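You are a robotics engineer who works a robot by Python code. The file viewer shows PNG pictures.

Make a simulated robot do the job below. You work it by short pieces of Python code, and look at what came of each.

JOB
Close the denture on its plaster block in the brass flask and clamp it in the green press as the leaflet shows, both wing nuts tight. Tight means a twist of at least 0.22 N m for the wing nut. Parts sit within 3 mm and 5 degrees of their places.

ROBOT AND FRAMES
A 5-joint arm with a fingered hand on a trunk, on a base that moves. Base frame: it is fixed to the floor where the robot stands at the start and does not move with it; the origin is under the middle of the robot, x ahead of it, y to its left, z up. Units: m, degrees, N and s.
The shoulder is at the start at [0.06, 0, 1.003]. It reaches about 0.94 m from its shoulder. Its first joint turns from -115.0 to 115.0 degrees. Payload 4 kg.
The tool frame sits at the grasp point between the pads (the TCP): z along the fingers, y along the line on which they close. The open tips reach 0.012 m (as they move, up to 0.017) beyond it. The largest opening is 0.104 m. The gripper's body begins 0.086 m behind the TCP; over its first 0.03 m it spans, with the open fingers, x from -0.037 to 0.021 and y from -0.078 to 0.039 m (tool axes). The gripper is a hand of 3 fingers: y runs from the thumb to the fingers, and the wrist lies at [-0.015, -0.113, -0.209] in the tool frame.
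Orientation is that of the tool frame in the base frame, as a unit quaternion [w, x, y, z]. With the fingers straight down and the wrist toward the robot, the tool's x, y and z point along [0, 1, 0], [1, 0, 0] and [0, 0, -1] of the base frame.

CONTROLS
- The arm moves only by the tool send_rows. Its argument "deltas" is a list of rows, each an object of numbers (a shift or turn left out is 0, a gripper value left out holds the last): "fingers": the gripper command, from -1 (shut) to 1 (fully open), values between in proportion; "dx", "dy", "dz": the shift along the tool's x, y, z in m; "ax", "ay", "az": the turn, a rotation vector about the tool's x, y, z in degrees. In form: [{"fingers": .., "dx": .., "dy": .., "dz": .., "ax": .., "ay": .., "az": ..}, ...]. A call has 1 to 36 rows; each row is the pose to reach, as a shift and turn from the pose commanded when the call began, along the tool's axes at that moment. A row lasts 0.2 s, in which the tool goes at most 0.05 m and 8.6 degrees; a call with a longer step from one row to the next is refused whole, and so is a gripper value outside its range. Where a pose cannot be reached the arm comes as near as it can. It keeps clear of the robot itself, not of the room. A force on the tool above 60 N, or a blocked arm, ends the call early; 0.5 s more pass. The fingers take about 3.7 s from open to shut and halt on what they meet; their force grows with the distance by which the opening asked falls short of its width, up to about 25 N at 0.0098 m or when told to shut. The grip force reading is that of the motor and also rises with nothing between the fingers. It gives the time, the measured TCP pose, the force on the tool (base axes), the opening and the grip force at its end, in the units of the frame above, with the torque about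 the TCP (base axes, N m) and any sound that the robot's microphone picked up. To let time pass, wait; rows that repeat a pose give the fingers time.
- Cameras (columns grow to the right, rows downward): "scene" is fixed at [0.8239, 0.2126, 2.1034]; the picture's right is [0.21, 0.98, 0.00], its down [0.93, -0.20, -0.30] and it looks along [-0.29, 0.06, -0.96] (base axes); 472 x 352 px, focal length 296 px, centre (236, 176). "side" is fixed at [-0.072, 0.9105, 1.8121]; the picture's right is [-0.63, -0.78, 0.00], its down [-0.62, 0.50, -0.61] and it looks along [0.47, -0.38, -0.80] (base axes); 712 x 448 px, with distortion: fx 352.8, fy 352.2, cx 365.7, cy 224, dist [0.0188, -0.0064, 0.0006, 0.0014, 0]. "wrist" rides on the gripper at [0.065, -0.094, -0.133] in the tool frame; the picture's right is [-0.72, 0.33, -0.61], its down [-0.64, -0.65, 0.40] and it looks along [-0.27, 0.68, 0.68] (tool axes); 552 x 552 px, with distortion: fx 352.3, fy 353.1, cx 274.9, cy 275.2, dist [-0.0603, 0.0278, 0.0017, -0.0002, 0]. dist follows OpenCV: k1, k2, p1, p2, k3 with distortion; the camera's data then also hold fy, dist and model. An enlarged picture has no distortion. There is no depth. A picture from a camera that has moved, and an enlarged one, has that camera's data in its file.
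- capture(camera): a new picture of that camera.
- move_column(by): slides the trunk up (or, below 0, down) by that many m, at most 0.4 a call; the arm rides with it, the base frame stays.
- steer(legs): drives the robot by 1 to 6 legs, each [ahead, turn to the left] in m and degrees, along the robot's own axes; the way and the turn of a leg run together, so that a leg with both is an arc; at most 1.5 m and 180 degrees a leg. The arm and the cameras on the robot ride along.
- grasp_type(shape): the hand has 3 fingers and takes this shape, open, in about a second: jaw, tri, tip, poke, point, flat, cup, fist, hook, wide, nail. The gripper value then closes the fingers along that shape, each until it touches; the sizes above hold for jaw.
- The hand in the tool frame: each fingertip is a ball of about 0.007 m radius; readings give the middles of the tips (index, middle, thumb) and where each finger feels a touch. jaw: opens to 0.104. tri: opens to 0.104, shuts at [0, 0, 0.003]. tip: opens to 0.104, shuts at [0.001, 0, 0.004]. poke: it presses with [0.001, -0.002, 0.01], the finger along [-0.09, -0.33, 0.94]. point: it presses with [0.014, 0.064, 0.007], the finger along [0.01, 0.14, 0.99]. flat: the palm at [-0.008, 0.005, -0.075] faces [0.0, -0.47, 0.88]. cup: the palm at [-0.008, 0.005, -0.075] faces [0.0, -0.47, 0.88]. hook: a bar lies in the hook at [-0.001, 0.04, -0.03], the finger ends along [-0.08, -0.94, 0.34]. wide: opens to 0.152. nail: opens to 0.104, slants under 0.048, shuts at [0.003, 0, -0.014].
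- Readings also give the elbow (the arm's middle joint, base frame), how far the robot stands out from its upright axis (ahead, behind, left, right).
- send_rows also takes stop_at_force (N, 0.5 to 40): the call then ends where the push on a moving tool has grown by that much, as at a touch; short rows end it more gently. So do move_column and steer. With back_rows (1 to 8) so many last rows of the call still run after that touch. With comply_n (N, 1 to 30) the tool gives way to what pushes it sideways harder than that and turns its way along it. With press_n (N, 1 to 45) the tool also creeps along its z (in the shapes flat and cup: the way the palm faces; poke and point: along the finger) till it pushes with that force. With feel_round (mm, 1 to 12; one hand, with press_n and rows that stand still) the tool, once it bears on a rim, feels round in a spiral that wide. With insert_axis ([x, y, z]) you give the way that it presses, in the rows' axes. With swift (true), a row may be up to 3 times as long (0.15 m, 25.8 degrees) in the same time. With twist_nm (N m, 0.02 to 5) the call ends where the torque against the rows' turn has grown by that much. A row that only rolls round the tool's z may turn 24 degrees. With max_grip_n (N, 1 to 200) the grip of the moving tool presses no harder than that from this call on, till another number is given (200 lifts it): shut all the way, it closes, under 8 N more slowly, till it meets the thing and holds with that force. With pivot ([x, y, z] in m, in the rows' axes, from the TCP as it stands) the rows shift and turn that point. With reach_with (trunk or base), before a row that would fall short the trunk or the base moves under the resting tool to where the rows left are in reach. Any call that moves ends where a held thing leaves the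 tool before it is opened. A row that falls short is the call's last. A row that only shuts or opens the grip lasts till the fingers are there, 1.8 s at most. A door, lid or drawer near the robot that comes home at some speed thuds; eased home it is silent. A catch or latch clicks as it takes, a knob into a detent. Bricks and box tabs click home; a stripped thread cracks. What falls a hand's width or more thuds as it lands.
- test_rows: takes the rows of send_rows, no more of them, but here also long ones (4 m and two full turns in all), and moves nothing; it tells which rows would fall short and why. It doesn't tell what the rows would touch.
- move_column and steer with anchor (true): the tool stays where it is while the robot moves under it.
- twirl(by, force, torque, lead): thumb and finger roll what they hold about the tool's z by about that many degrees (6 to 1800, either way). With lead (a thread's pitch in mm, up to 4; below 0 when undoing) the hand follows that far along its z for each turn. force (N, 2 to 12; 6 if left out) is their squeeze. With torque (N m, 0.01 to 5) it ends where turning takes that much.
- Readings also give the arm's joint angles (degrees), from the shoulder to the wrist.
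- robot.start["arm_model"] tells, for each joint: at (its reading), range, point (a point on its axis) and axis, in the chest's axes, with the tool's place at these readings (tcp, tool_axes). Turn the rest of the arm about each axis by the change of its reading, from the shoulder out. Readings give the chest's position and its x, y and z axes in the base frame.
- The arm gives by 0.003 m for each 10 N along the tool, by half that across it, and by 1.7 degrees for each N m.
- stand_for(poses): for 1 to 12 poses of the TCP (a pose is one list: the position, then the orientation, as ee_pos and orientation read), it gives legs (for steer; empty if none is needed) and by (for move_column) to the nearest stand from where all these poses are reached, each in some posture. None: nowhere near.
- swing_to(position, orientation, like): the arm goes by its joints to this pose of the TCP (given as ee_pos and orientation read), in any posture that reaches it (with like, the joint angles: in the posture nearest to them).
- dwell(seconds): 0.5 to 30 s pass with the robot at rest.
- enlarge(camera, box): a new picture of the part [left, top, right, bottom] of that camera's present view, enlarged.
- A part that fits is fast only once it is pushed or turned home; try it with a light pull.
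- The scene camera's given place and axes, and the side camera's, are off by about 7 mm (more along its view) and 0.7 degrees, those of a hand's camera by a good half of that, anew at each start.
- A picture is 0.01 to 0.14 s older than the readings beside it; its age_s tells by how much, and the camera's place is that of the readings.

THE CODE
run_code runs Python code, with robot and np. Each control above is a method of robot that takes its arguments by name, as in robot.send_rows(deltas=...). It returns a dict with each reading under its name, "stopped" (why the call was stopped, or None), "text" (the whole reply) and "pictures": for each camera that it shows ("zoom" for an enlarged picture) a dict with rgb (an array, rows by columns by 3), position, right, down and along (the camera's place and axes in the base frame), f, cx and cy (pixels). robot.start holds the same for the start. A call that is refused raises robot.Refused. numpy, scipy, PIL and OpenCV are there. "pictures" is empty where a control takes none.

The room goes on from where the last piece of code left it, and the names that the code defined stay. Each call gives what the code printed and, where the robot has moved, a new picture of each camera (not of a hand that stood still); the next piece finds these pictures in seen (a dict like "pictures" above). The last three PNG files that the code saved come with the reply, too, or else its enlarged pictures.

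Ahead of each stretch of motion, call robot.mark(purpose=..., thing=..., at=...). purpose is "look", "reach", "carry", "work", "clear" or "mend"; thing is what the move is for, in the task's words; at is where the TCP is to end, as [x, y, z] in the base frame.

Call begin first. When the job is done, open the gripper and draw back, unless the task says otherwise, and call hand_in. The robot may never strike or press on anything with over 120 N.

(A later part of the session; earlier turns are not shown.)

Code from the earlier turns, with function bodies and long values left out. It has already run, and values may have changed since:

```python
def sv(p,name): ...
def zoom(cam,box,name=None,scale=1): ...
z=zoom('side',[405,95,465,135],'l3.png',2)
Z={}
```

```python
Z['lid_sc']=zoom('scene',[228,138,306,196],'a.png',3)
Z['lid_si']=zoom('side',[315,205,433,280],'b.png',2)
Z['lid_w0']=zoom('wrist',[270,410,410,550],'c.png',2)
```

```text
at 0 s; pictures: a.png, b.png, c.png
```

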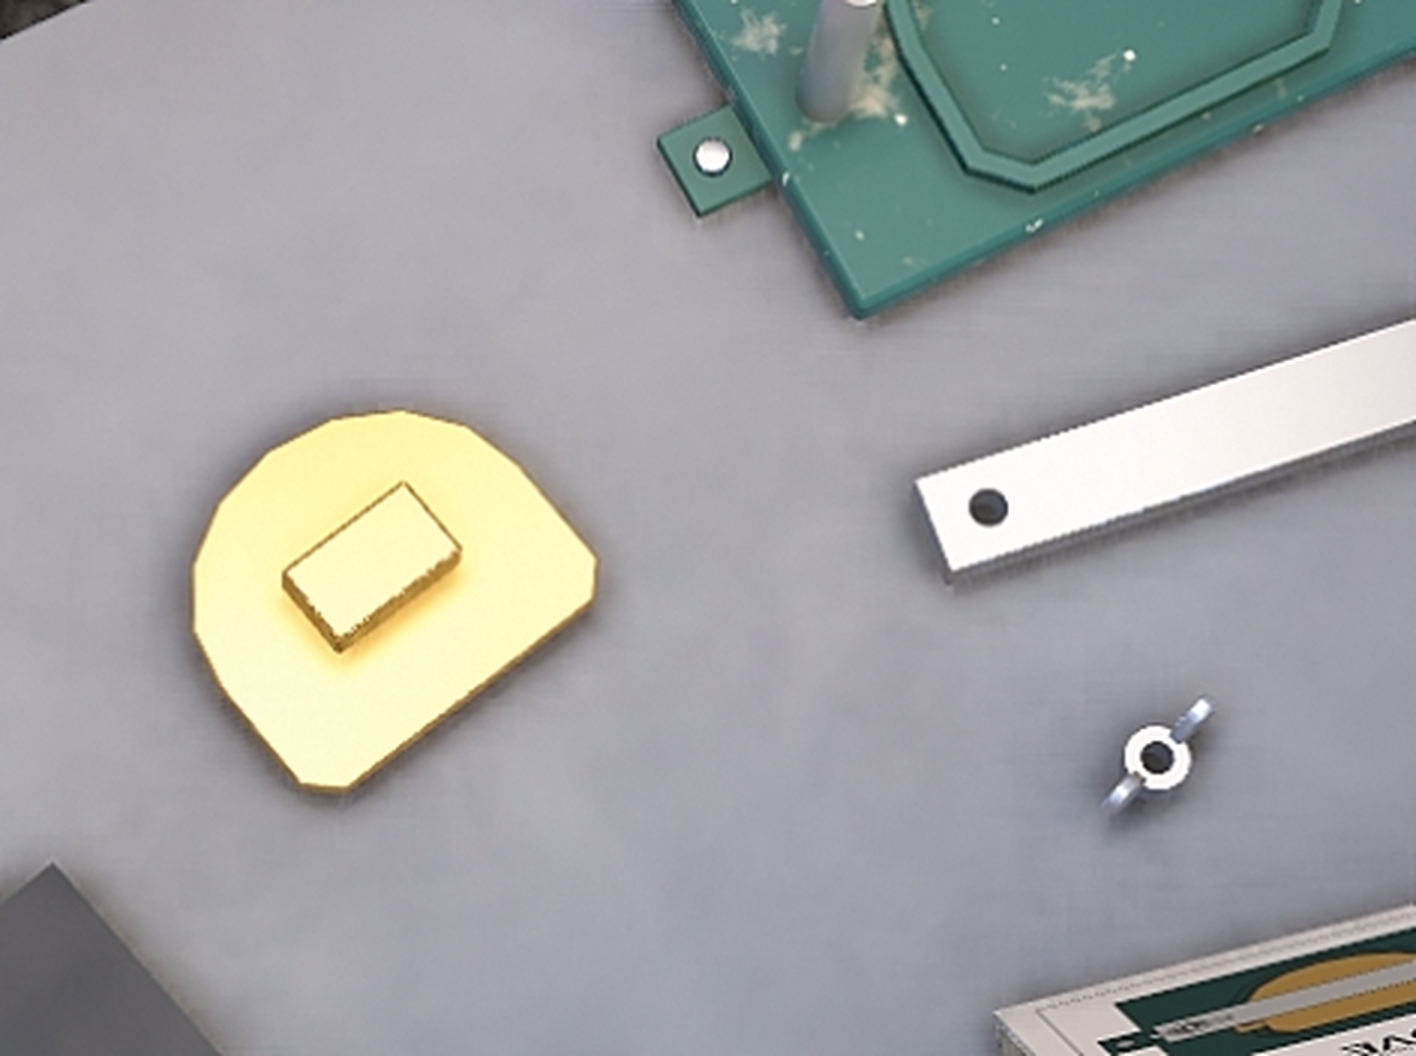

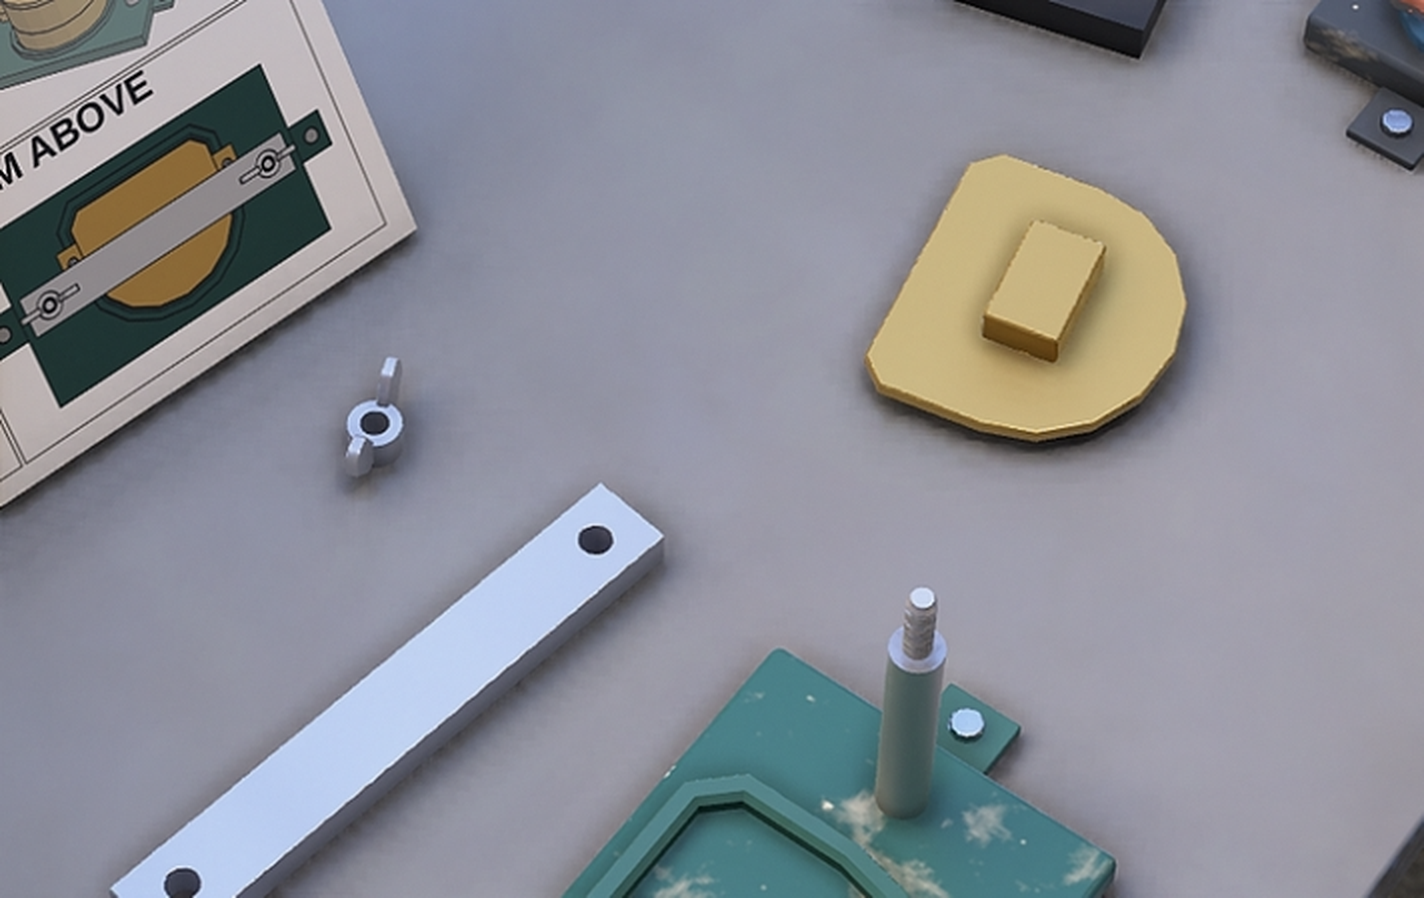

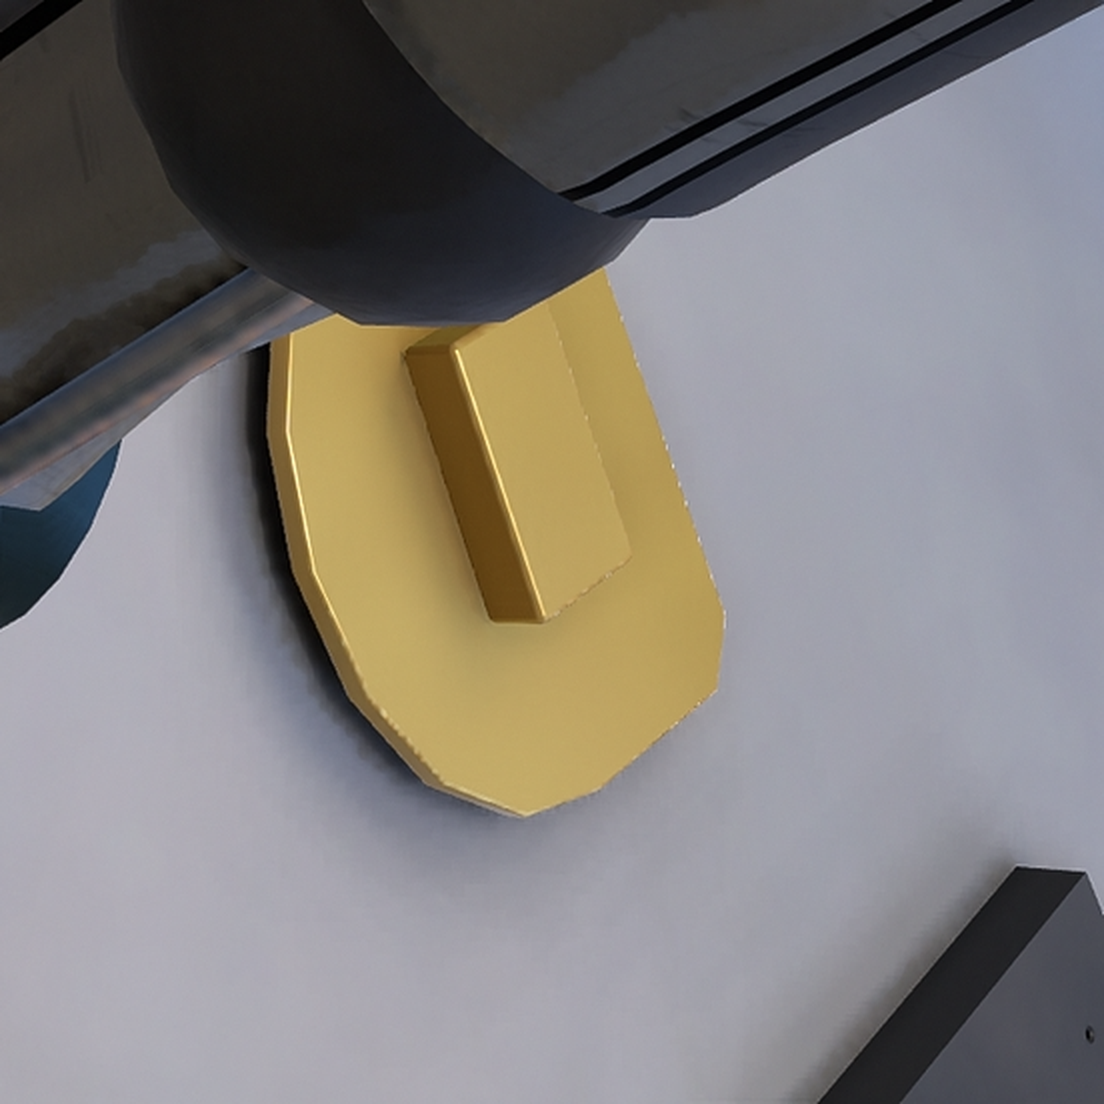

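```python
from scipy.spatial.transform import Rotation as Rot
from scipy.optimize import least_squares
np.set_printoptions(precision=4,suppress=True,linewidth=160)
def q2R(q): return Rot.from_quat([q[1],q[2],q[3],q[0]]).as_matrix()
def R2q(R):
    x,y,z,w=Rot.from_matrix(R).as_quat(); return [w,x,y,z]
def camR(p):
    M=np.array([p['right'],p['down'],p['along']]).T
    U,_,Vt=np.linalg.svd(M); return U@Vt
S0=robot.start
Z['ring_sc']=zoom('scene',[95,262,170,318]); Z['ring_si']=zoom('side',[405,95,465,135])
for k in Z:
    Z[k]['cam']={'sc':'scene','si':'side','w0':'wrist'}[k.split('_')[1]]
    Z[k]['shot']='w0' if Z[k]['cam']=='wrist' else None
    Z[k]['s']=3 if k.endswith('sc') and k!='ring_sc' else 2
OBS={}
OBS['press_sc']=dict(studL=(1033,218),studR=(470,482),scrL=(1051,351),scrR=(313,699),A=(730,600),B=(820,537),C=(696,428),D=(679,486),E=(631,494),F=(594,426),G=(918,243),H=(501,664),I=(1017,534),J=(889,400),K=(460,779),barL=(1162,866))
OBS['press_si']=dict(studL=(486,508),studR=(862,60),scrL=(414,789),scrR=(907,184),A=(600,408),B=(548,499),C=(707,548),D=(695,488),E=(733,461),F=(798,509),G=(587,822),H=(767,268),I=(372,581),J=(544,654),K=(751,160),barL=(122,346))
OBS['press_w0']=dict(studL=(642,52),studR=(795,713),scrL=(360,178),scrR=(489,1021),A=(514,573),B=(479,462),C=(350,485),D=(399,539),E=(394,584),F=(317,568),G=(242,185),H=(518,810),I=(519,322),J=(377,319),K=(614,920))
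OBS['fl_sc']=dict(pinR=(369,323),pinL=(733,152),b1=(648,867),b2=(657,886),b3=(938,987),b4=(962,980),drum=(1013,83))
OBS['fl_si']=dict(pinR=(1036,409),pinL=(723,793),b1=(573,68),b2=(557,54),b3=(260,70),b4=(244,86))
OBS['fl_w0']=dict(pinR=(421,537),pinL=(364,182),b1=(862,805),b2=(876,811),b3=(982,724),b4=(980,708))
OBS['lid_sc']=dict(nutR=(1158,757),barR=(988,507),kFL=(404,483),kBL=(461,548),kBR=(340,637),kFR=(285,571))
OBS['lid_si']=dict(nutR=(375,423),barR=(595,540),kFL=(1057,341),kBL=(984,315),kBR=(1035,221),kFR=(1105,243))
OBS['lid_w0']=dict(kFL=(455,350),kFR=(543,620),kBR=(630,558))
OBS['ring_sc']=dict(rh1=(459,178),rc1=(527,196),rc2=(591,447),rc3=(499,181))
OBS['ring_si']=dict(rh1=(897,579),rc1=(780,526),rc2=(470,363),rc3=(833,525))
CAL={'scene':np.zeros(6),'side':np.zeros(6),'wrist':np.zeros(6)}; SHOT={}
def campose(p,CAL_=None,SHOT_=None):
    C=CAL if CAL_ is None else CAL_; SH=SHOT if SHOT_ is None else SHOT_
    R=p.get('_R')
    if R is None: R=p['_R']=camR(p)
    c=C[p['cam']].copy()
    if p.get('shot') in SH: c=c+SH[p['shot']]
    return np.array(p['position'])+R@c[:3], R@Rot.from_rotvec(c[3:]).as_matrix()
def proj(p,X,pose=None):
    t,R=pose or campose(p); Y=(np.atleast_2d(X)-t)@R
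    return np.stack([p['f']*Y[:,0]/Y[:,2]+p['cx'],p['f']*Y[:,1]/Y[:,2]+p['cy']],1)*p['s']
def ray(p,uv):
    t,R=campose(p); d=R@np.array([(uv[0]/p['s']-p['cx'])/p['f'],(uv[1]/p['s']-p['cy'])/p['f'],1]); return t,d/np.linalg.norm(d)
def onz(p,uv,z):
    t,d=ray(p,uv); return t+d*(z-t[2])/d[2]
def tri(obs):
    A=np.zeros((3,3));b=np.zeros(3)
    for p,uv in obs:
        t,d=ray(p,uv);M=np.eye(3)-np.outer(d,d);A+=M;b+=M@t
    return np.linalg.solve(A,b)
PT={}
EXTRA=[]
def bundle(verbose=True):
    names=sorted({n for o in OBS.values() for n in o if sum(n in oo for oo in OBS.values())>1})
    shots=sorted({Z[k]['shot'] for k in OBS if Z[k]['shot']})
    X0=[PT[n] if n in PT else tri([(Z[k],o[n]) for k,o in OBS.items() if n in o]) for n in names]
    cams=['scene','side','wrist']
    x0=np.concatenate([CAL[c] for c in cams]+[SHOT.get(s,np.zeros(6)) for s in shots]+X0)
    def un(x):
        C={c:x[6*i:6*i+6] for i,c in enumerate(cams)}; SH={s:x[18+6*i:24+6*i] for i,s in enumerate(shots)}
        P=dict(zip(names,x[18+6*len(shots):].reshape(-1,3))); return C,SH,P
    def res(x,rep=False):
        C,SH,P=un(x); r=[]
        for k,o in OBS.items():
            ns=[n for n in o if n in P]
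            if not ns: continue
            e=proj(Z[k],np.array([P[n] for n in ns]),campose(Z[k],C,SH))-np.array([o[n] for n in ns])-0.5
            if rep: print(k,'rms %.2f'%np.sqrt((e**2).mean()),[(n,np.round(ee,1).tolist()) for n,ee in zip(ns,e) if np.abs(ee).max()>2.5])
            r.append(e.ravel()/1.0)
        for c in cams:
            k=0.55 if c=='wrist' else 1
            r.append(C[c]/(k*np.array([.004,.004,.007,.007,.007,.007])))
        for s in shots: r.append(SH[s]/np.array([.0005]*3+[.003]*3))
        for f in EXTRA: r.append(np.atleast_1d(f(P,C,SH)).ravel())
        return np.concatenate(r)
    s=least_squares(res,x0,x_scale=0.001,loss='soft_l1',f_scale=2.5)
    C,SH,P=un(s.x); CAL.update(C);SHOT.update(SH);PT.update(P)
    if verbose:
        res(s.x,True)
        for c in cams: print(c,CAL[c][:3]*1000,np.degrees(CAL[c][3:]))
        for c in shots: print(c,SHOT[c][:3]*1000,np.degrees(SHOT[c][3:]))
def level(ns,sig=0.0002):
    return lambda P,C,SH:(lambda z:(z-z.mean())/sig)(np.array([P[n][2] for n in ns]))
EXTRA+= [level('ABCDEFGHIJK'),level(['studL','studR']),level(['scrL','scrR']),level(['barL','barR']),level(['pinL','pinR']),level(['b1','b2','b3','b4']),level(['kFL','kBL','kFR','kBR']),level(['rc1','rc2','rc3'])]
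EXTRA.append(lambda P,C,SH:(P['studL']+P['studR']-P['scrL']-P['scrR'])[:2]/2/0.0002)
bundle()
for n in PT: print(n,PT[n])
```

```text
press_sc rms 0.41 []
press_si rms 0.36 []
press_w0 rms 0.55 []
fl_sc rms 1.04 []
fl_si rms 0.86 []
fl_w0 rms 0.68 []
lid_sc rms 0.66 []
lid_si rms 1.05 [('kFR', [-0.3, 3.1])]
lid_w0 rms 0.62 []
ring_sc rms 0.39 []
ring_si rms 0.31 []
scene [-3.1844  2.2364  2.7598] [-0.675  -0.4257  0.2222]
side [ 1.0432 -3.0036 -2.0614] [ 0.363  -0.1518 -0.215 ]
wrist [-0.538  -1.5278  2.3581] [ 0.3153 -0.0675  0.1682]
w0 [-0.0277 -0.0762  0.0386] [ 0.1802 -0.0409  0.1003]
A [0.3361 0.5653 0.8146]
B [0.324  0.5927 0.8145]
C [0.2874 0.5693 0.8146]
D [0.3023 0.5607 0.8146]
E [0.3019 0.548  0.8146]
F [0.281  0.5437 0.8146]
G [0.2489 0.6403 0.8147]
H [0.3404 0.5033 0.8145]
I [0.3342 0.6426 0.8146]
J [0.2906 0.6206 0.8146]
K [0.369  0.4848 0.8146]
b1 [0.405  0.753  0.8223]
b2 [0.4105 0.754  0.8223]
b3 [0.453  0.8148 0.8226]
b4 [0.4523 0.8207 0.8227]
barL [0.4305 0.6531 0.8142]
barR [0.4472 0.4982 0.8142]
kBL [0.4322 0.3649 0.8246]
kBR [0.4485 0.3297 0.8246]
kFL [0.4123 0.3548 0.8246]
kFR [0.4287 0.3203 0.8247]
nutR [0.5193 0.5226 0.8135]
pinL [0.2261 0.8258 0.8456]
pinR [0.2526 0.7192 0.8457]
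rc1 [ 0.7882 -0.205   0.8343]
rc2 [ 0.8675 -0.1946  0.8344]
rc3 [ 0.7816 -0.2135  0.8343]
rh1 [ 0.7773 -0.2326  0.815 ]
scrL [0.2844 0.6674 0.81  ]
scrR [0.3381 0.4543 0.8101]
studL [0.2924 0.6364 0.9127]
studR [0.3304 0.4854 0.9129]
at 0 s; pictures: 020_zoom.png, 021_zoom.png
```

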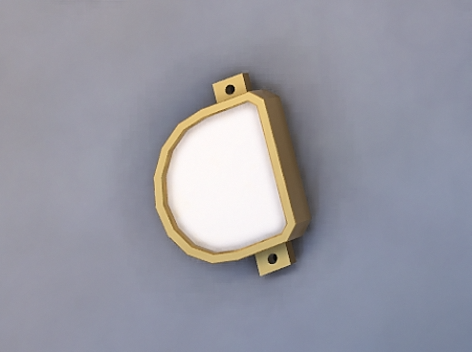

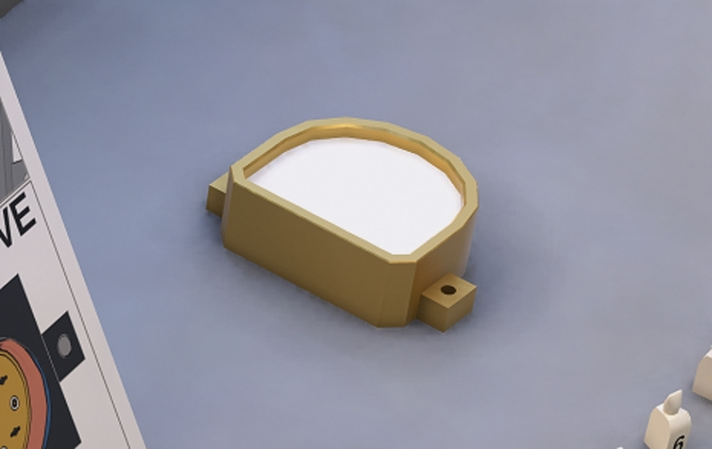

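```python
def frame(L,R_):
    o=(L+R_)/2; u=(L-R_)[:2]; u/=np.linalg.norm(u); v=np.array([u[1],-u[0]])
    return o[:2],u,v
def loc(X,F): 
    d=X[:2]-F[0]; return np.array([d@F[1],d@F[2],X[2]])*1000
def yaw(F): return np.degrees(np.arctan2(F[2][1],F[2][0]))
FP=frame(PT['studL'],PT['studR']); print('press',FP,yaw(FP))
# rim top
X=tri([(Z['press_sc'],(632,728)),(Z['press_si'],(626,243))]);print('rim outer',loc(X,FP))
X=tri([(Z['press_sc'],(926,588)),(Z['press_si'],(429,477))]);print('rim outer',loc(X,FP)); zr=X[2]
for uv in [(626,243),(691,236),(794,303),(844,353),(869,420),(866,494),(833,563),(772,617),(698,645),(615,644),(438,540),(429,477)]: print(' o',loc(onz(Z['press_si'],uv,zr),FP))
for uv in [(634,260),(685,253),(784,318),(829,363),(851,424),(848,490),(815,551),(760,600),(693,623),(621,622),(449,483),(454,530)]: print(' i',loc(onz(Z['press_si'],uv,zr),FP))
for uv in [(640,276),(682,270),(457,495)]: print(' ib',loc(onz(Z['press_si'],uv,0.8146),FP))
FF=frame(PT['pinL'],PT['pinR']); print('flask',FF,yaw(FF))
X=tri([(Z['fl_sc'],(450,410)),(Z['fl_si'],(917,422)),(Z['fl_w0'],(462,573))]);print(loc(X,FF)); zf=X[2]
fo=[(917,422),(962,417),(1062,494),(1110,549),(1128,620),(1118,696),(1080,769),(1018,827),(942,861),(864,861),(793,823),(695,741),(692,694)]
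for uv in fo: print(' o',loc(onz(Z['fl_si'],uv,zf),FF))
fi=[(927,441),(957,438),(1048,509),(1091,559),(1107,622),(1098,691),(1063,757),(1008,808),(939,839),(870,839),(807,805),(715,730),(713,699)]
for uv in fi: print(' i',loc(onz(Z['fl_si'],uv,zf),FF))
X=tri([(Z['fl_sc'],(435,297)),(Z['fl_si'],(978,628))]);print('floor',loc(X,FF))
X=tri([(Z['fl_sc'],(430,453)),(Z['fl_w0'],(404,642))]);print('bottom',loc(X,FF))
FB=frame(PT['b3'],PT['b2']); print('block',FB,yaw(FB))
bo=[(557,54),(573,68),(567,171),(553,227),(515,273),(458,307),(392,322),(325,315),(272,287),(241,244),(234,189),(244,86),(260,70)]
for uv in bo: print(' o',loc(onz(Z['fl_si'],uv,0.8225),FB))
r1=onz(Z['ring_sc'],(459.5,178.5),0.815); r2=onz(Z['ring_sc'],(544.5,517),0.815)
FR=frame(r1,r2); print('ring',FR,yaw(FR),np.linalg.norm(r1-r2))
for uv in [(499,181),(527,196),(591,447),(575,480),(481,517),(424,526),(374,510),(335,471),(311,416),(308,355),(324,295),(356,249),(404,217)]: print(' o',loc(onz(Z['ring_sc'],uv,0.8343),FR))
FL=frame((PT['kFL']+PT['kBL'])/2,(PT['kFR']+PT['kBR'])/2); print('lid',FL,yaw(FL))
X=tri([(Z['lid_sc'],(345,788)),(Z['lid_si'],(971,162)),(Z['lid_w0'],(725,617))]);print(loc(X,FL)); zl=X[2]
for uv in [(345,788),(303,783),(225,690),(196,630),(194,564),(219,502),(270,452),(334,419),(402,410),(467,425),(519,465),(597,557),(593,598)]: print(' o',loc(onz(Z['lid_sc'],uv,zl),FL))
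```

```text
press (array([0.3114, 0.5609]), array([-0.2443,  0.9697]), array([0.9697, 0.2443])) 14.137701198923065
rim outer [-43.5155  46.8561 820.8421]
rim outer [ 43.2011  46.5699 819.7713]
 o [-43.6613  47.6754 819.7713]
 o [-56.0346  34.9225 819.7713]
 o [-55.9818   0.7951 819.7713]
 o [-51.6361 -18.4916 819.7713]
 o [-39.2625 -35.0403 819.7713]
 o [-21.1063 -46.5632 819.7713]
 o [  0.1224 -50.8746 819.7713]
 o [ 21.8222 -47.0352 819.7713]
 o [ 39.4135 -36.4963 819.7713]
 o [ 51.8947 -19.539  819.7713]
 o [ 56.2561  34.07   819.7713]
 o [ 43.5354  47.0039 819.7713]
 i [-40.7307  42.8221 819.7713]
 i [-50.784   33.1166 819.7713]
 i [-50.6397   0.306  819.7713]
 i [-46.7741 -17.0201 819.7713]
 i [-35.443  -31.932  819.7713]
 i [-19.2288 -42.1813 819.7713]
 i [  0.1503 -45.2566 819.7713]
 i [ 19.8389 -41.8783 819.7713]
 i [ 35.3    -31.9484 819.7713]
 i [ 46.1342 -17.1659 819.7713]
 i [ 41.753   41.7872 819.7713]
 i [ 51.5384  32.5149 819.7713]
 ib [-40.1741  40.2961 814.6   ]
 ib [-48.5286  32.3234 814.6   ]
 ib [ 41.1973  39.699  814.6   ]
flask (array([0.2393, 0.7725]), array([-0.2418,  0.9703]), array([0.9703, 0.2418])) 13.993146281475148
[-40.2181  25.2932 828.3423]
 o [-40.0176  25.5634 828.3423]
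 o [-47.4458  17.8086 828.3423]
 o [-47.4111 -12.8814 828.3423]
 o [-44.0703 -30.0207 828.3423]
 o [-33.6755 -43.6427 828.3423]
 o [-18.7242 -52.5832 828.3423]
 o [ -0.7684 -55.8667 828.3423]
 o [ 17.5657 -52.7339 828.3423]
 o [ 33.5467 -43.8557 828.3423]
 o [ 44.1101 -29.9589 828.3423]
 o [ 47.526  -11.8832 828.3423]
 o [ 47.4182  17.779  828.3423]
 o [ 39.9838  25.3942 828.3423]
 i [-37.9193  20.686  828.3423]
 i [-42.7931  15.4776 828.3423]
 i [-42.6374 -12.5087 828.3423]
 i [-39.5492 -27.9517 828.3423]
 i [-30.3732 -40.0592 828.3423]
 i [-16.8327 -48.2315 828.3423]
 i [ -0.5003 -51.1292 828.3423]
 i [ 15.7278 -48.3143 828.3423]
 i [ 30.3112 -40.2663 828.3423]
 i [ 39.6844 -27.9354 828.3423]
 i [ 42.6555 -11.8067 828.3423]
 i [ 42.8316  15.7957 828.3423]
 i [ 37.9143  20.8101 828.3423]
floor [-15.9912 -11.9449 807.3552]
bottom [-39.7716  25.9359 802.9941]
block (array([0.4317, 0.7844]), array([0.5736, 0.8192]), array([ 0.8192, -0.5736])) -35.00004051628027
 o [-37.0324   0.0142 822.5   ]
 o [-41.213   -4.1023 822.5   ]
 o [-40.69   -31.8227 822.5   ]
 o [-37.768  -46.3556 822.5   ]
 o [-28.9239 -57.6831 822.5   ]
 o [-15.4306 -65.4919 822.5   ]
 o [  0.3962 -68.2589 822.5   ]
 o [ 16.7864 -65.4049 822.5   ]
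 o [ 30.2236 -57.382  822.5   ]
 o [ 38.7032 -45.7434 822.5   ]
 o [ 41.6241 -31.166  822.5   ]
 o [ 41.4129  -3.5793 822.5   ]
 o [ 37.7348   0.5456 822.5   ]
ring (array([ 0.8315, -0.2253]), array([-0.9907, -0.1361]), array([-0.1361,  0.9907])) 97.82384779839163 0.10944207883668126
 o [ 47.9649  18.3096 834.3   ]
 o [ 40.3837  25.6632 834.3   ]
 o [-39.8178  25.6069 834.3   ]
 o [-47.4892  18.3294 834.3   ]
 o [-47.7879 -12.3874 834.3   ]
 o [-44.1547 -29.9746 834.3   ]
 o [-34.1681 -43.6911 834.3   ]
 o [-18.762  -52.5431 834.3   ]
 o [ -0.281  -55.8287 834.3   ]
 o [ 17.7898 -52.3989 834.3   ]
 o [ 33.6245 -43.2712 834.3   ]
 o [ 43.6675 -30.2399 834.3   ]
 o [ 47.8303 -13.3079 834.3   ]
lid (array([0.4304, 0.3424]), array([-0.4251,  0.9051]), array([0.9051, 0.4251])) 25.157908650404014
[-39.6451  39.9121 813.1309]
 o [-39.5651  39.8939 813.1309]
 o [-47.0379  32.5112 813.1309]
 o [-47.6418   1.6017 813.1309]
 o [-43.8004 -15.2508 813.1309]
 o [-33.5859 -29.3278 813.1309]
 o [-18.547  -38.5033 813.1309]
 o [ -0.1612 -41.182  813.1309]
 o [ 18.1204 -38.2603 813.1309]
 o [ 33.2696 -29.6329 813.1309]
 o [ 43.817  -16.411  813.1309]
 o [ 47.5646   0.0049 813.1309]
 o [ 47.8362  31.0897 813.1309]
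 o [ 40.2563  38.904  813.1309]
at 0 s; pictures: none, as the robot has not moved
```

```python
def zz(key,cam,box,name=None,s=2,shot=None):
    p=zoom(cam,box,name,s); p['cam']=cam;p['s']=s;p['shot']=shot; Z[key]=p; return p
zz('room_sc','scene',[130,0,472,255],'a.png',3)
zz('room_si','side',[356,150,712,448],'b.png',2)
zz('room_w','wrist',[0,0,552,552],'c.png',2,'w0')
```

```text
at 0 s; pictures: a.png, b.png, c.png
```

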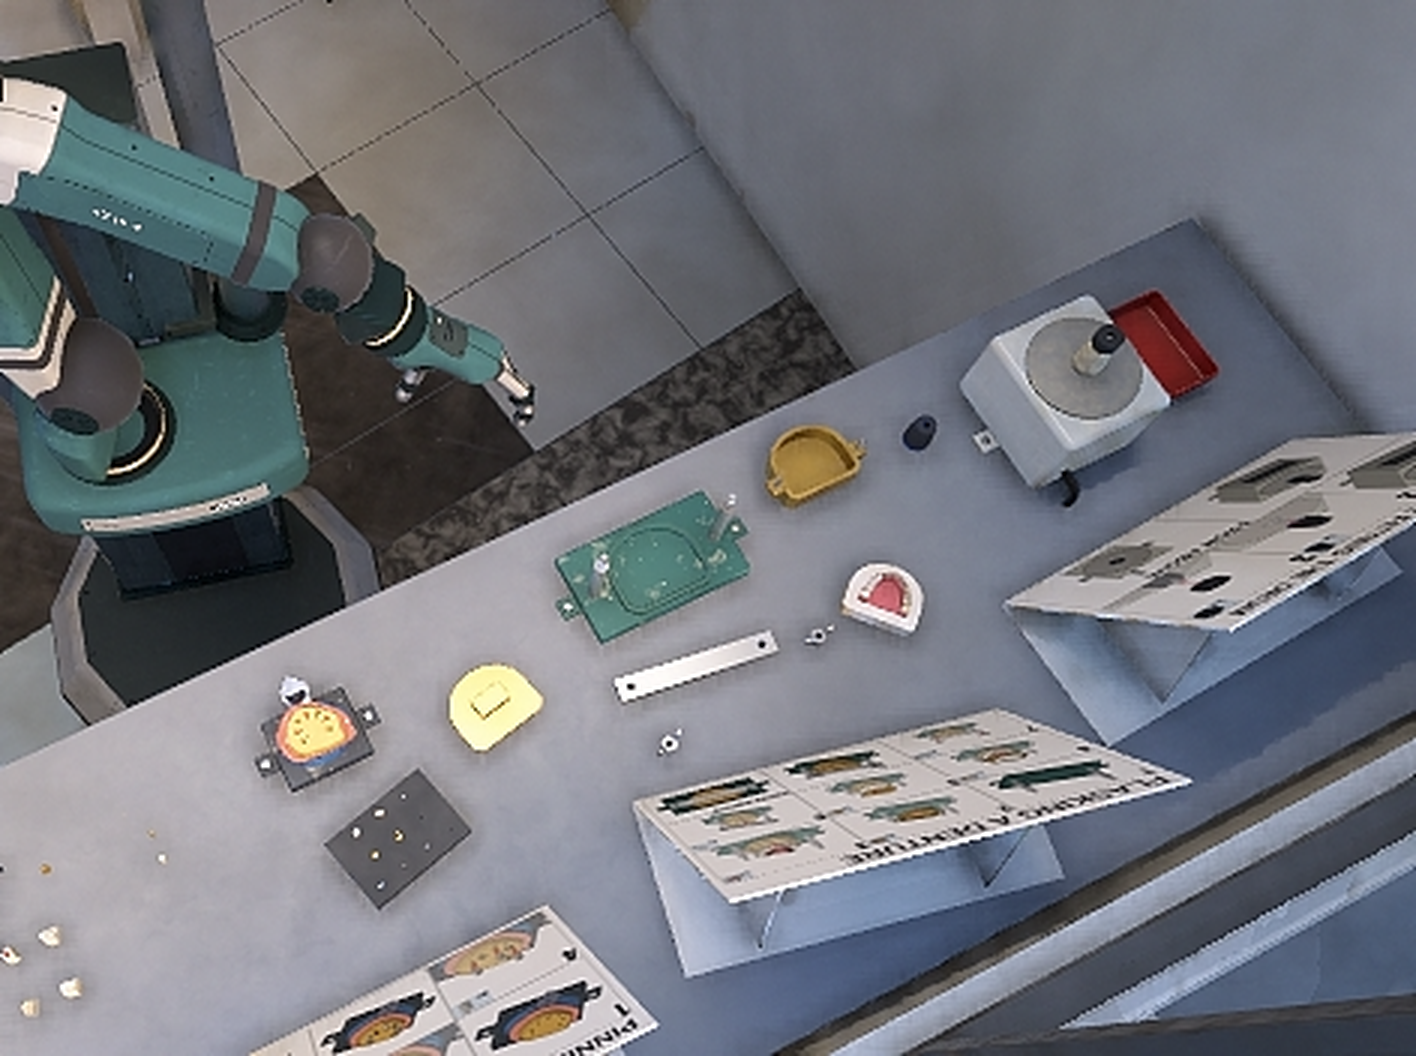

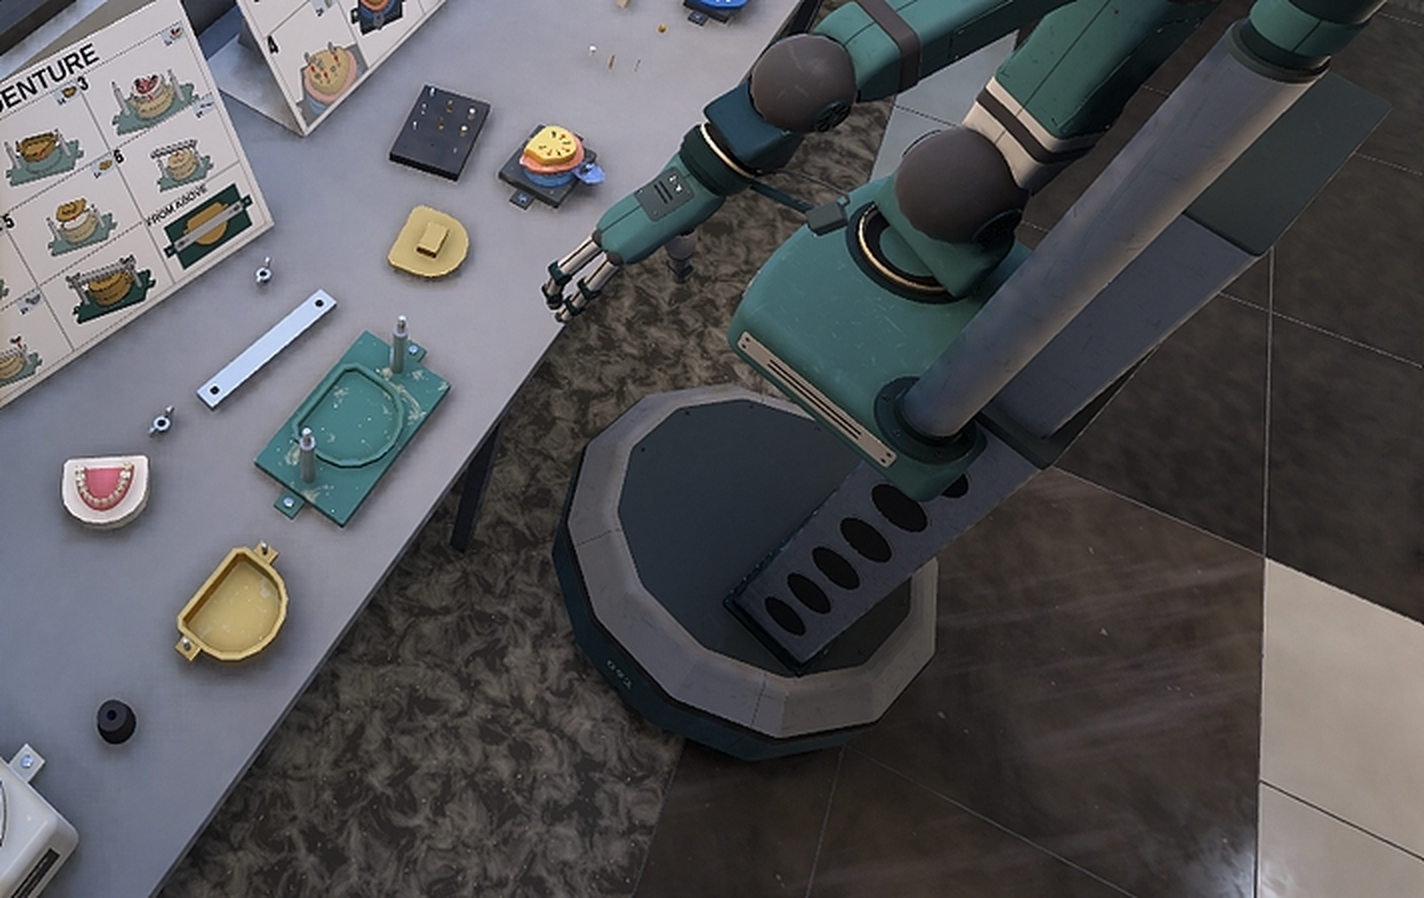

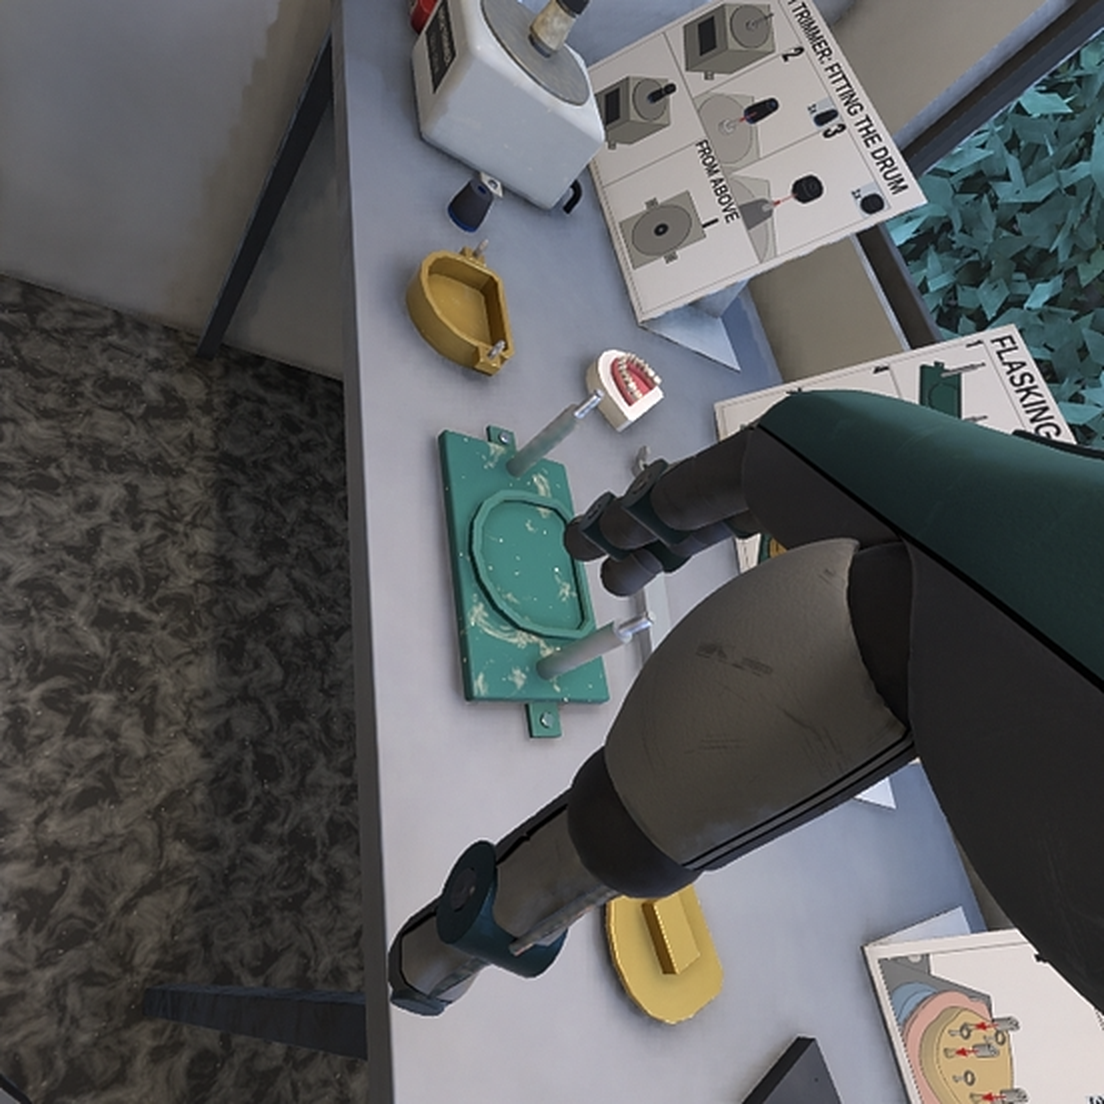

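```python
ZT=0.8025
e1=onz(Z['room_sc'],(0,768),ZT); e2=onz(Z['room_sc'],(1194,217),ZT)
U=(e2-e1)[:2]/np.linalg.norm((e2-e1)[:2]); V=np.array([U[1],-U[0]]); print(e1,e2,U,V,np.degrees(np.arctan2(V[1],V[0])))
def uv(X): return np.array([X[:2]@U,X[:2]@V]+list(X[2:]))
print('edge',uv(e1),uv(e2))
print('wall',uv(onz(Z['room_sc'],(802,290),0)),uv(onz(Z['room_sc'],(610,10),0)))
print('leg',uv(onz(Z['room_si'],(463,552),0)),uv(onz(Z['room_w'],(145,988),0)),uv(onz(Z['room_w'],(145,1016),0)),uv(onz(Z['room_w'],(196,357),0)))
for n,a in [('leaf bl',(633,803)),('leaf br',(995,709)),('leaf3 l',(548,905)),('leaf1',(1005,605))]: print(n,uv(onz(Z['room_sc'],a,ZT)))
print('leaf top',uv(tri([(Z['room_sc'],(1192,780)),(Z['room_w'],(1015,324))])))
print('trunk corner',tri([(Z['room_sc'],(300,470)),(Z['room_si'],(735,325))]))
print('trimmer spindle',uv(tri([(Z['room_sc'],(1092,362)),(Z['room_w'],(545,42))])), uv(tri([(Z['room_sc'],(920,425)),(Z['room_si'],(118,718))])))
for n in ['studL','studR','pinL','pinR','b2','b3','barL','barR','nutR','kFL','rc1','rc2']: print(n,uv(PT[n]))
zz('room_sc2','scene',[0,100,300,352],'a.png',3)
zz('room_si2','side',[400,0,712,200],'b.png',2)
```

```text
[ 0.3852 -0.199   0.8025] [-0.0047  1.3483  0.8025] [-0.2444  0.9697] [0.9697 0.2444] 14.143899700703097
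edge [-0.2871  0.3249  0.8025] [1.3085 0.3249 0.8025]
wall [ 1.3189 -0.2097  0.    ] [ 1.3175 -1.0025  0.    ]
leg [0.2077 0.371  0.    ] [0.2125 0.3672 0.    ] [0.1811 0.3698 0.    ] [1.2652 0.3678 0.    ]
leaf bl [0.3144 0.6697 0.8025]
leaf br [0.7237 0.7552 0.8025]
leaf3 l [0.1803 0.7263 0.8025]
leaf1 [0.8032 0.6567 0.8025]
leaf top [0.6917 0.9047 1.0666]
trunk corner [0.1284 0.1896 0.8561]
trimmer spindle [0.9811 0.4763 0.9125] [0.8254 0.4287 0.8298]
studL [0.5456 0.439  0.9127]
studR [0.3899 0.439  0.9129]
pinL [0.7455 0.421  0.8456]
pinR [0.6357 0.4207 0.8457]
b2 [0.6308 0.5823 0.8223]
b3 [0.6794 0.6384 0.8226]
barL [0.5282 0.577  0.8142]
barR [0.3738 0.5554 0.8142]
nutR [0.3798 0.6312 0.8135]
kFL [0.2433 0.4865 0.8246]
rc1 [-0.3914  0.7142  0.8343]
rc2 [-0.4006  0.7937  0.8344]
at 0 s; pictures: a.png, b.png
```

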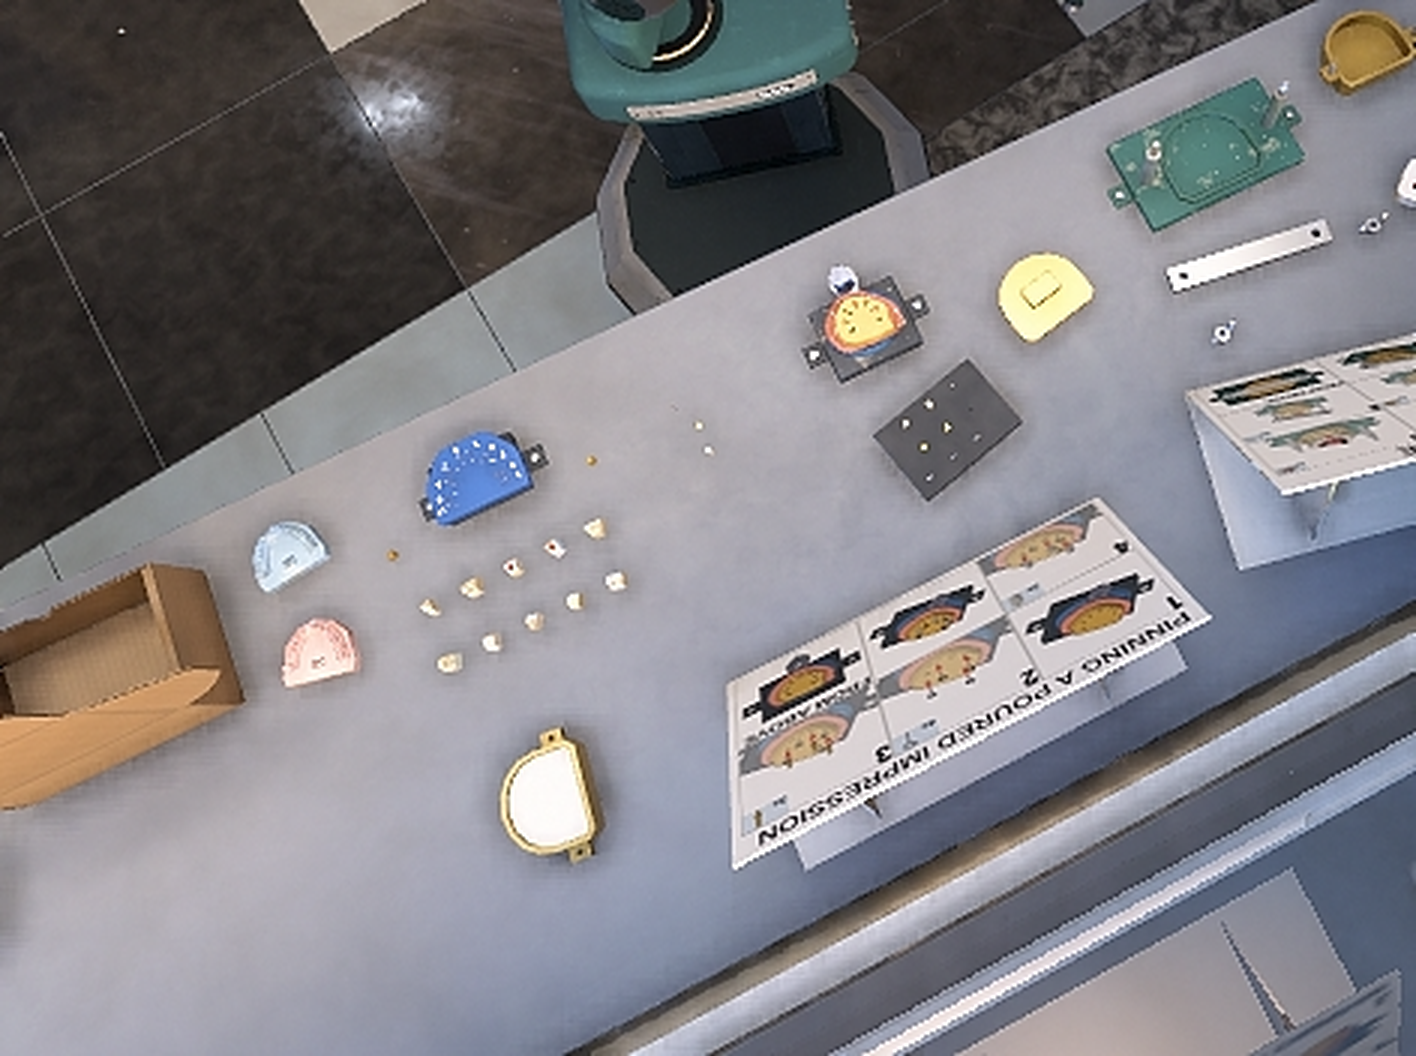

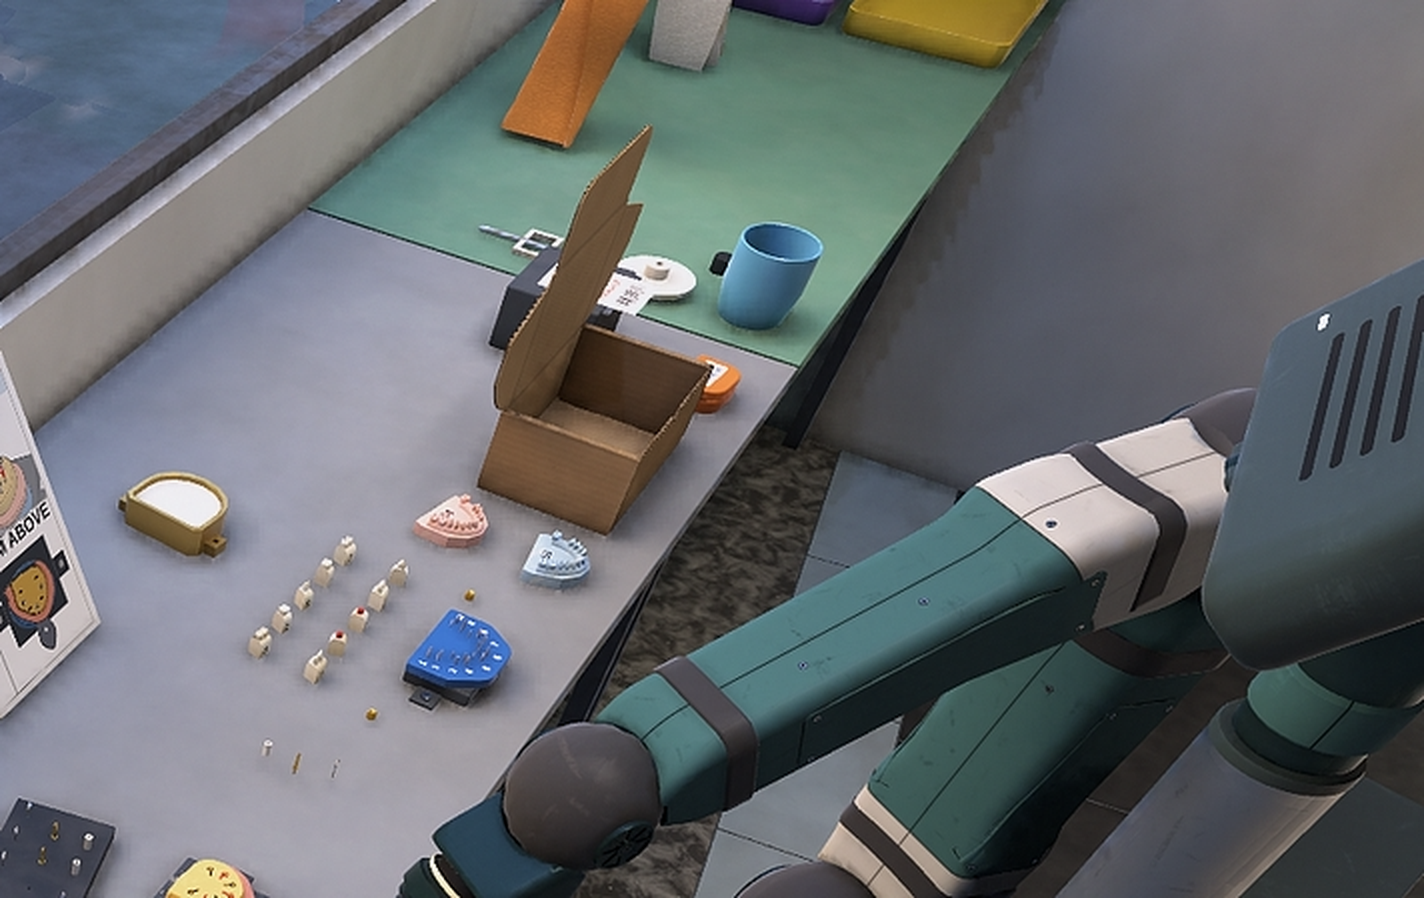

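```python
AM=S0['arm_model']; BY=np.degrees(np.arctan2(V[1],V[0]))
ST=dict(S0)
def xy(u,v,z=None):
    p=U*u+V*v
    return p if z is None else np.array([p[0],p[1],z])
def chest(st=None):
    st=st or ST
    M=np.array(st['chest axes']).T; a,_,b=np.linalg.svd(M); return np.array(st['chest position']),a@b
def fk(q,ch=None):
    c,Rc=ch or chest()
    p=np.array(AM['tcp']); R=np.array(AM['tool_axes']).T; a,_,b=np.linalg.svd(R); R=a@b
    for i in [6,5,3,1,0]:
        ax=np.array(AM['axis'][i]);ax=ax/np.linalg.norm(ax); Q=Rot.from_rotvec(ax*np.radians(q[i]-AM['at'][i])).as_matrix(); o=np.array(AM['point'][i])
        p=o+Q@(p-o);R=Q@R
    return c+Rc@p,Rc@R
def shoulder(st=None):
    c,Rc=chest(st); return c+Rc@np.array([0.06,0,0])
def head(st=None):
    c,Rc=chest(st); return np.degrees(np.arctan2(Rc[1,0],Rc[0,0]))
def pose(st=None):
    st=st or ST
    return np.array(st['ee_pos']),q2R(st['orientation'])
def tyaw(R): return np.degrees(np.arctan2(R[1,1],R[0,1]))-BY
def upd(r,show=True):
    global ST
    ST={**ST,**r}
    if show:
        p,R=pose()
        print('t %.1f'%r['time'],'stopped',r['stopped'],'| tcp uv',uv(p),'yaw %.2f'%tyaw(R),'zdir',uv(R[:,2]),'| F',uv(np.array(r['wrist_force'])).round(1),'T',uv(np.array(r['torque'])).round(3),'| w',r['width'],'g',r['grasp_force'])
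        print('   q',ST['joint angles'],'shoulder',uv(shoulder()),'head %.2f'%(head()-BY),'tips',ST['fingertips'],{k:v for k,v in r.items() if k not in S0})
    return r
def simlegs(legs,st=None):
    c,_=chest(st); p=c[:2].copy(); h=np.radians(head(st))
    for d,t in legs:
        t=np.radians(t); L=d*np.sinc(t/2/np.pi); p=p+L*np.array([np.cos(h+t/2),np.sin(h+t/2)]); h+=t
    return uv(p),uv(p+0.06*np.array([np.cos(h),np.sin(h)])),np.degrees(h)-BY
legs=[[-0.07,-75.9],[-0.45,0]]
print(simlegs(legs))
robot.mark(purpose='reach',thing='lower half of the brass flask',at=xy(0.6906,0.4057,0.826).tolist())
r=upd(robot.steer(legs=legs[:1])); print(r['text'])
```

```text
(array([ 0.5014, -0.0392]), array([ 0.4414, -0.0393]), np.float64(-90.04389970070311))
t 3.7 stopped None | tcp uv [-0.1301  0.3257  1.0185] yaw -21.11 zdir [ 0.0063  0.0035 -1.    ] | F [ 0.   1.  -0.4] T [-0.005  0.019  0.   ] | w 0.1036 g 0.0
   q [-69.5, -17.7, 0.0, 131.6, 0.0, 29.1, 0.6] shoulder [-0.0091 -0.0409  1.0032] head -90.21 tips [[0.0053, 0.0575, 0.0031], [-0.0112, 0.0588, 0.0043], [0.0002, -0.0588, 0.0016]] {}
time: 3.7
ee_pos: [0.3476, -0.0466, 1.0185]
orientation: [-0.002, 0.749, 0.663, 0.003]
wrist_force: [1.0, 0.3, -0.4]
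torque: [0.02, 0.0, 0.0]
width: 0.1036
grasp_force: 0.0
shape: jaw
fingertips: [[0.0053, 0.0575, 0.0031], [-0.0112, 0.0588, 0.0043], [0.0002, -0.0588, 0.0016]]
joint angles: [-69.5, -17.7, 0.0, 131.6, 0.0, 29.1, 0.6]
elbow: [-0.1033, -0.0116, 1.3382]
trunk travel left (down, up): [-0.516, 0.474]
robot x, y, heading: [-0.0472, 0.04, -76.2]
stands out: [0.286, 0.286, 0.437, 0.326]
chest position: [-0.0519, 0.0394, 1.0032]
chest axes: [[0.2408, -0.9706, -0.0002], [0.9706, 0.2408, -0.0002], [0.0002, -0.0001, 1.0]]
at 4 s; pictures: scene, wrist, side
```

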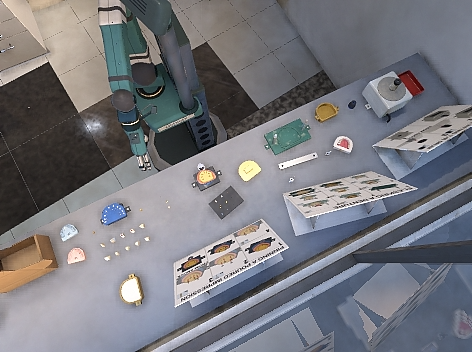

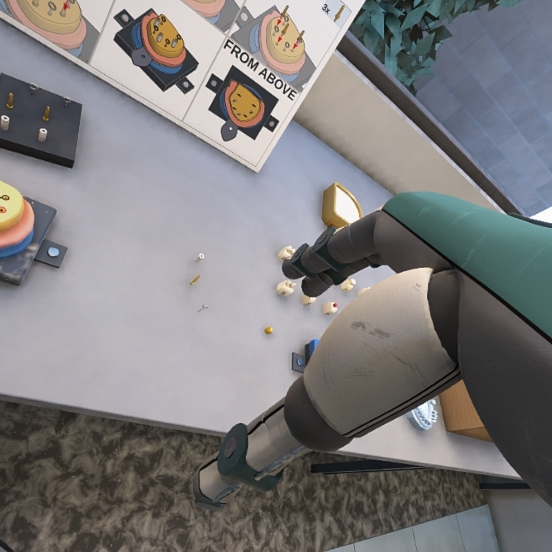

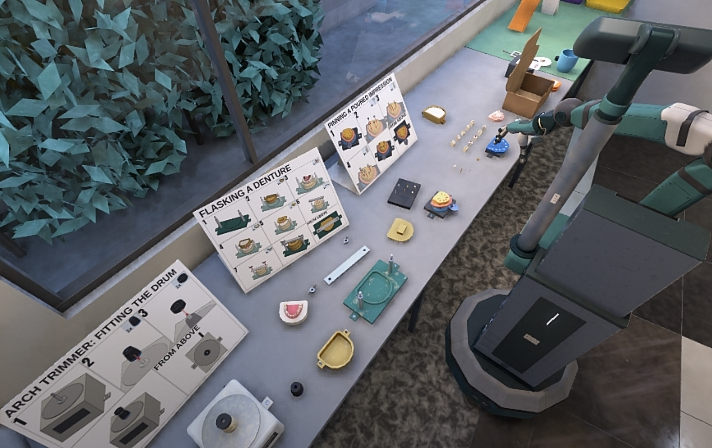

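```python
STS={'w0':dict(S0),'w1':dict(ST)}
zz('c1_sc','scene',[125,150,215,217],'a.png',3)
zz('c1_si','side',[420,115,545,194],'b.png',2)
zz('c1_w','wrist',[20,100,340,420],'c.png',2,'w1')
```

```text
at 4 s; pictures: a.png, b.png, c.png
```

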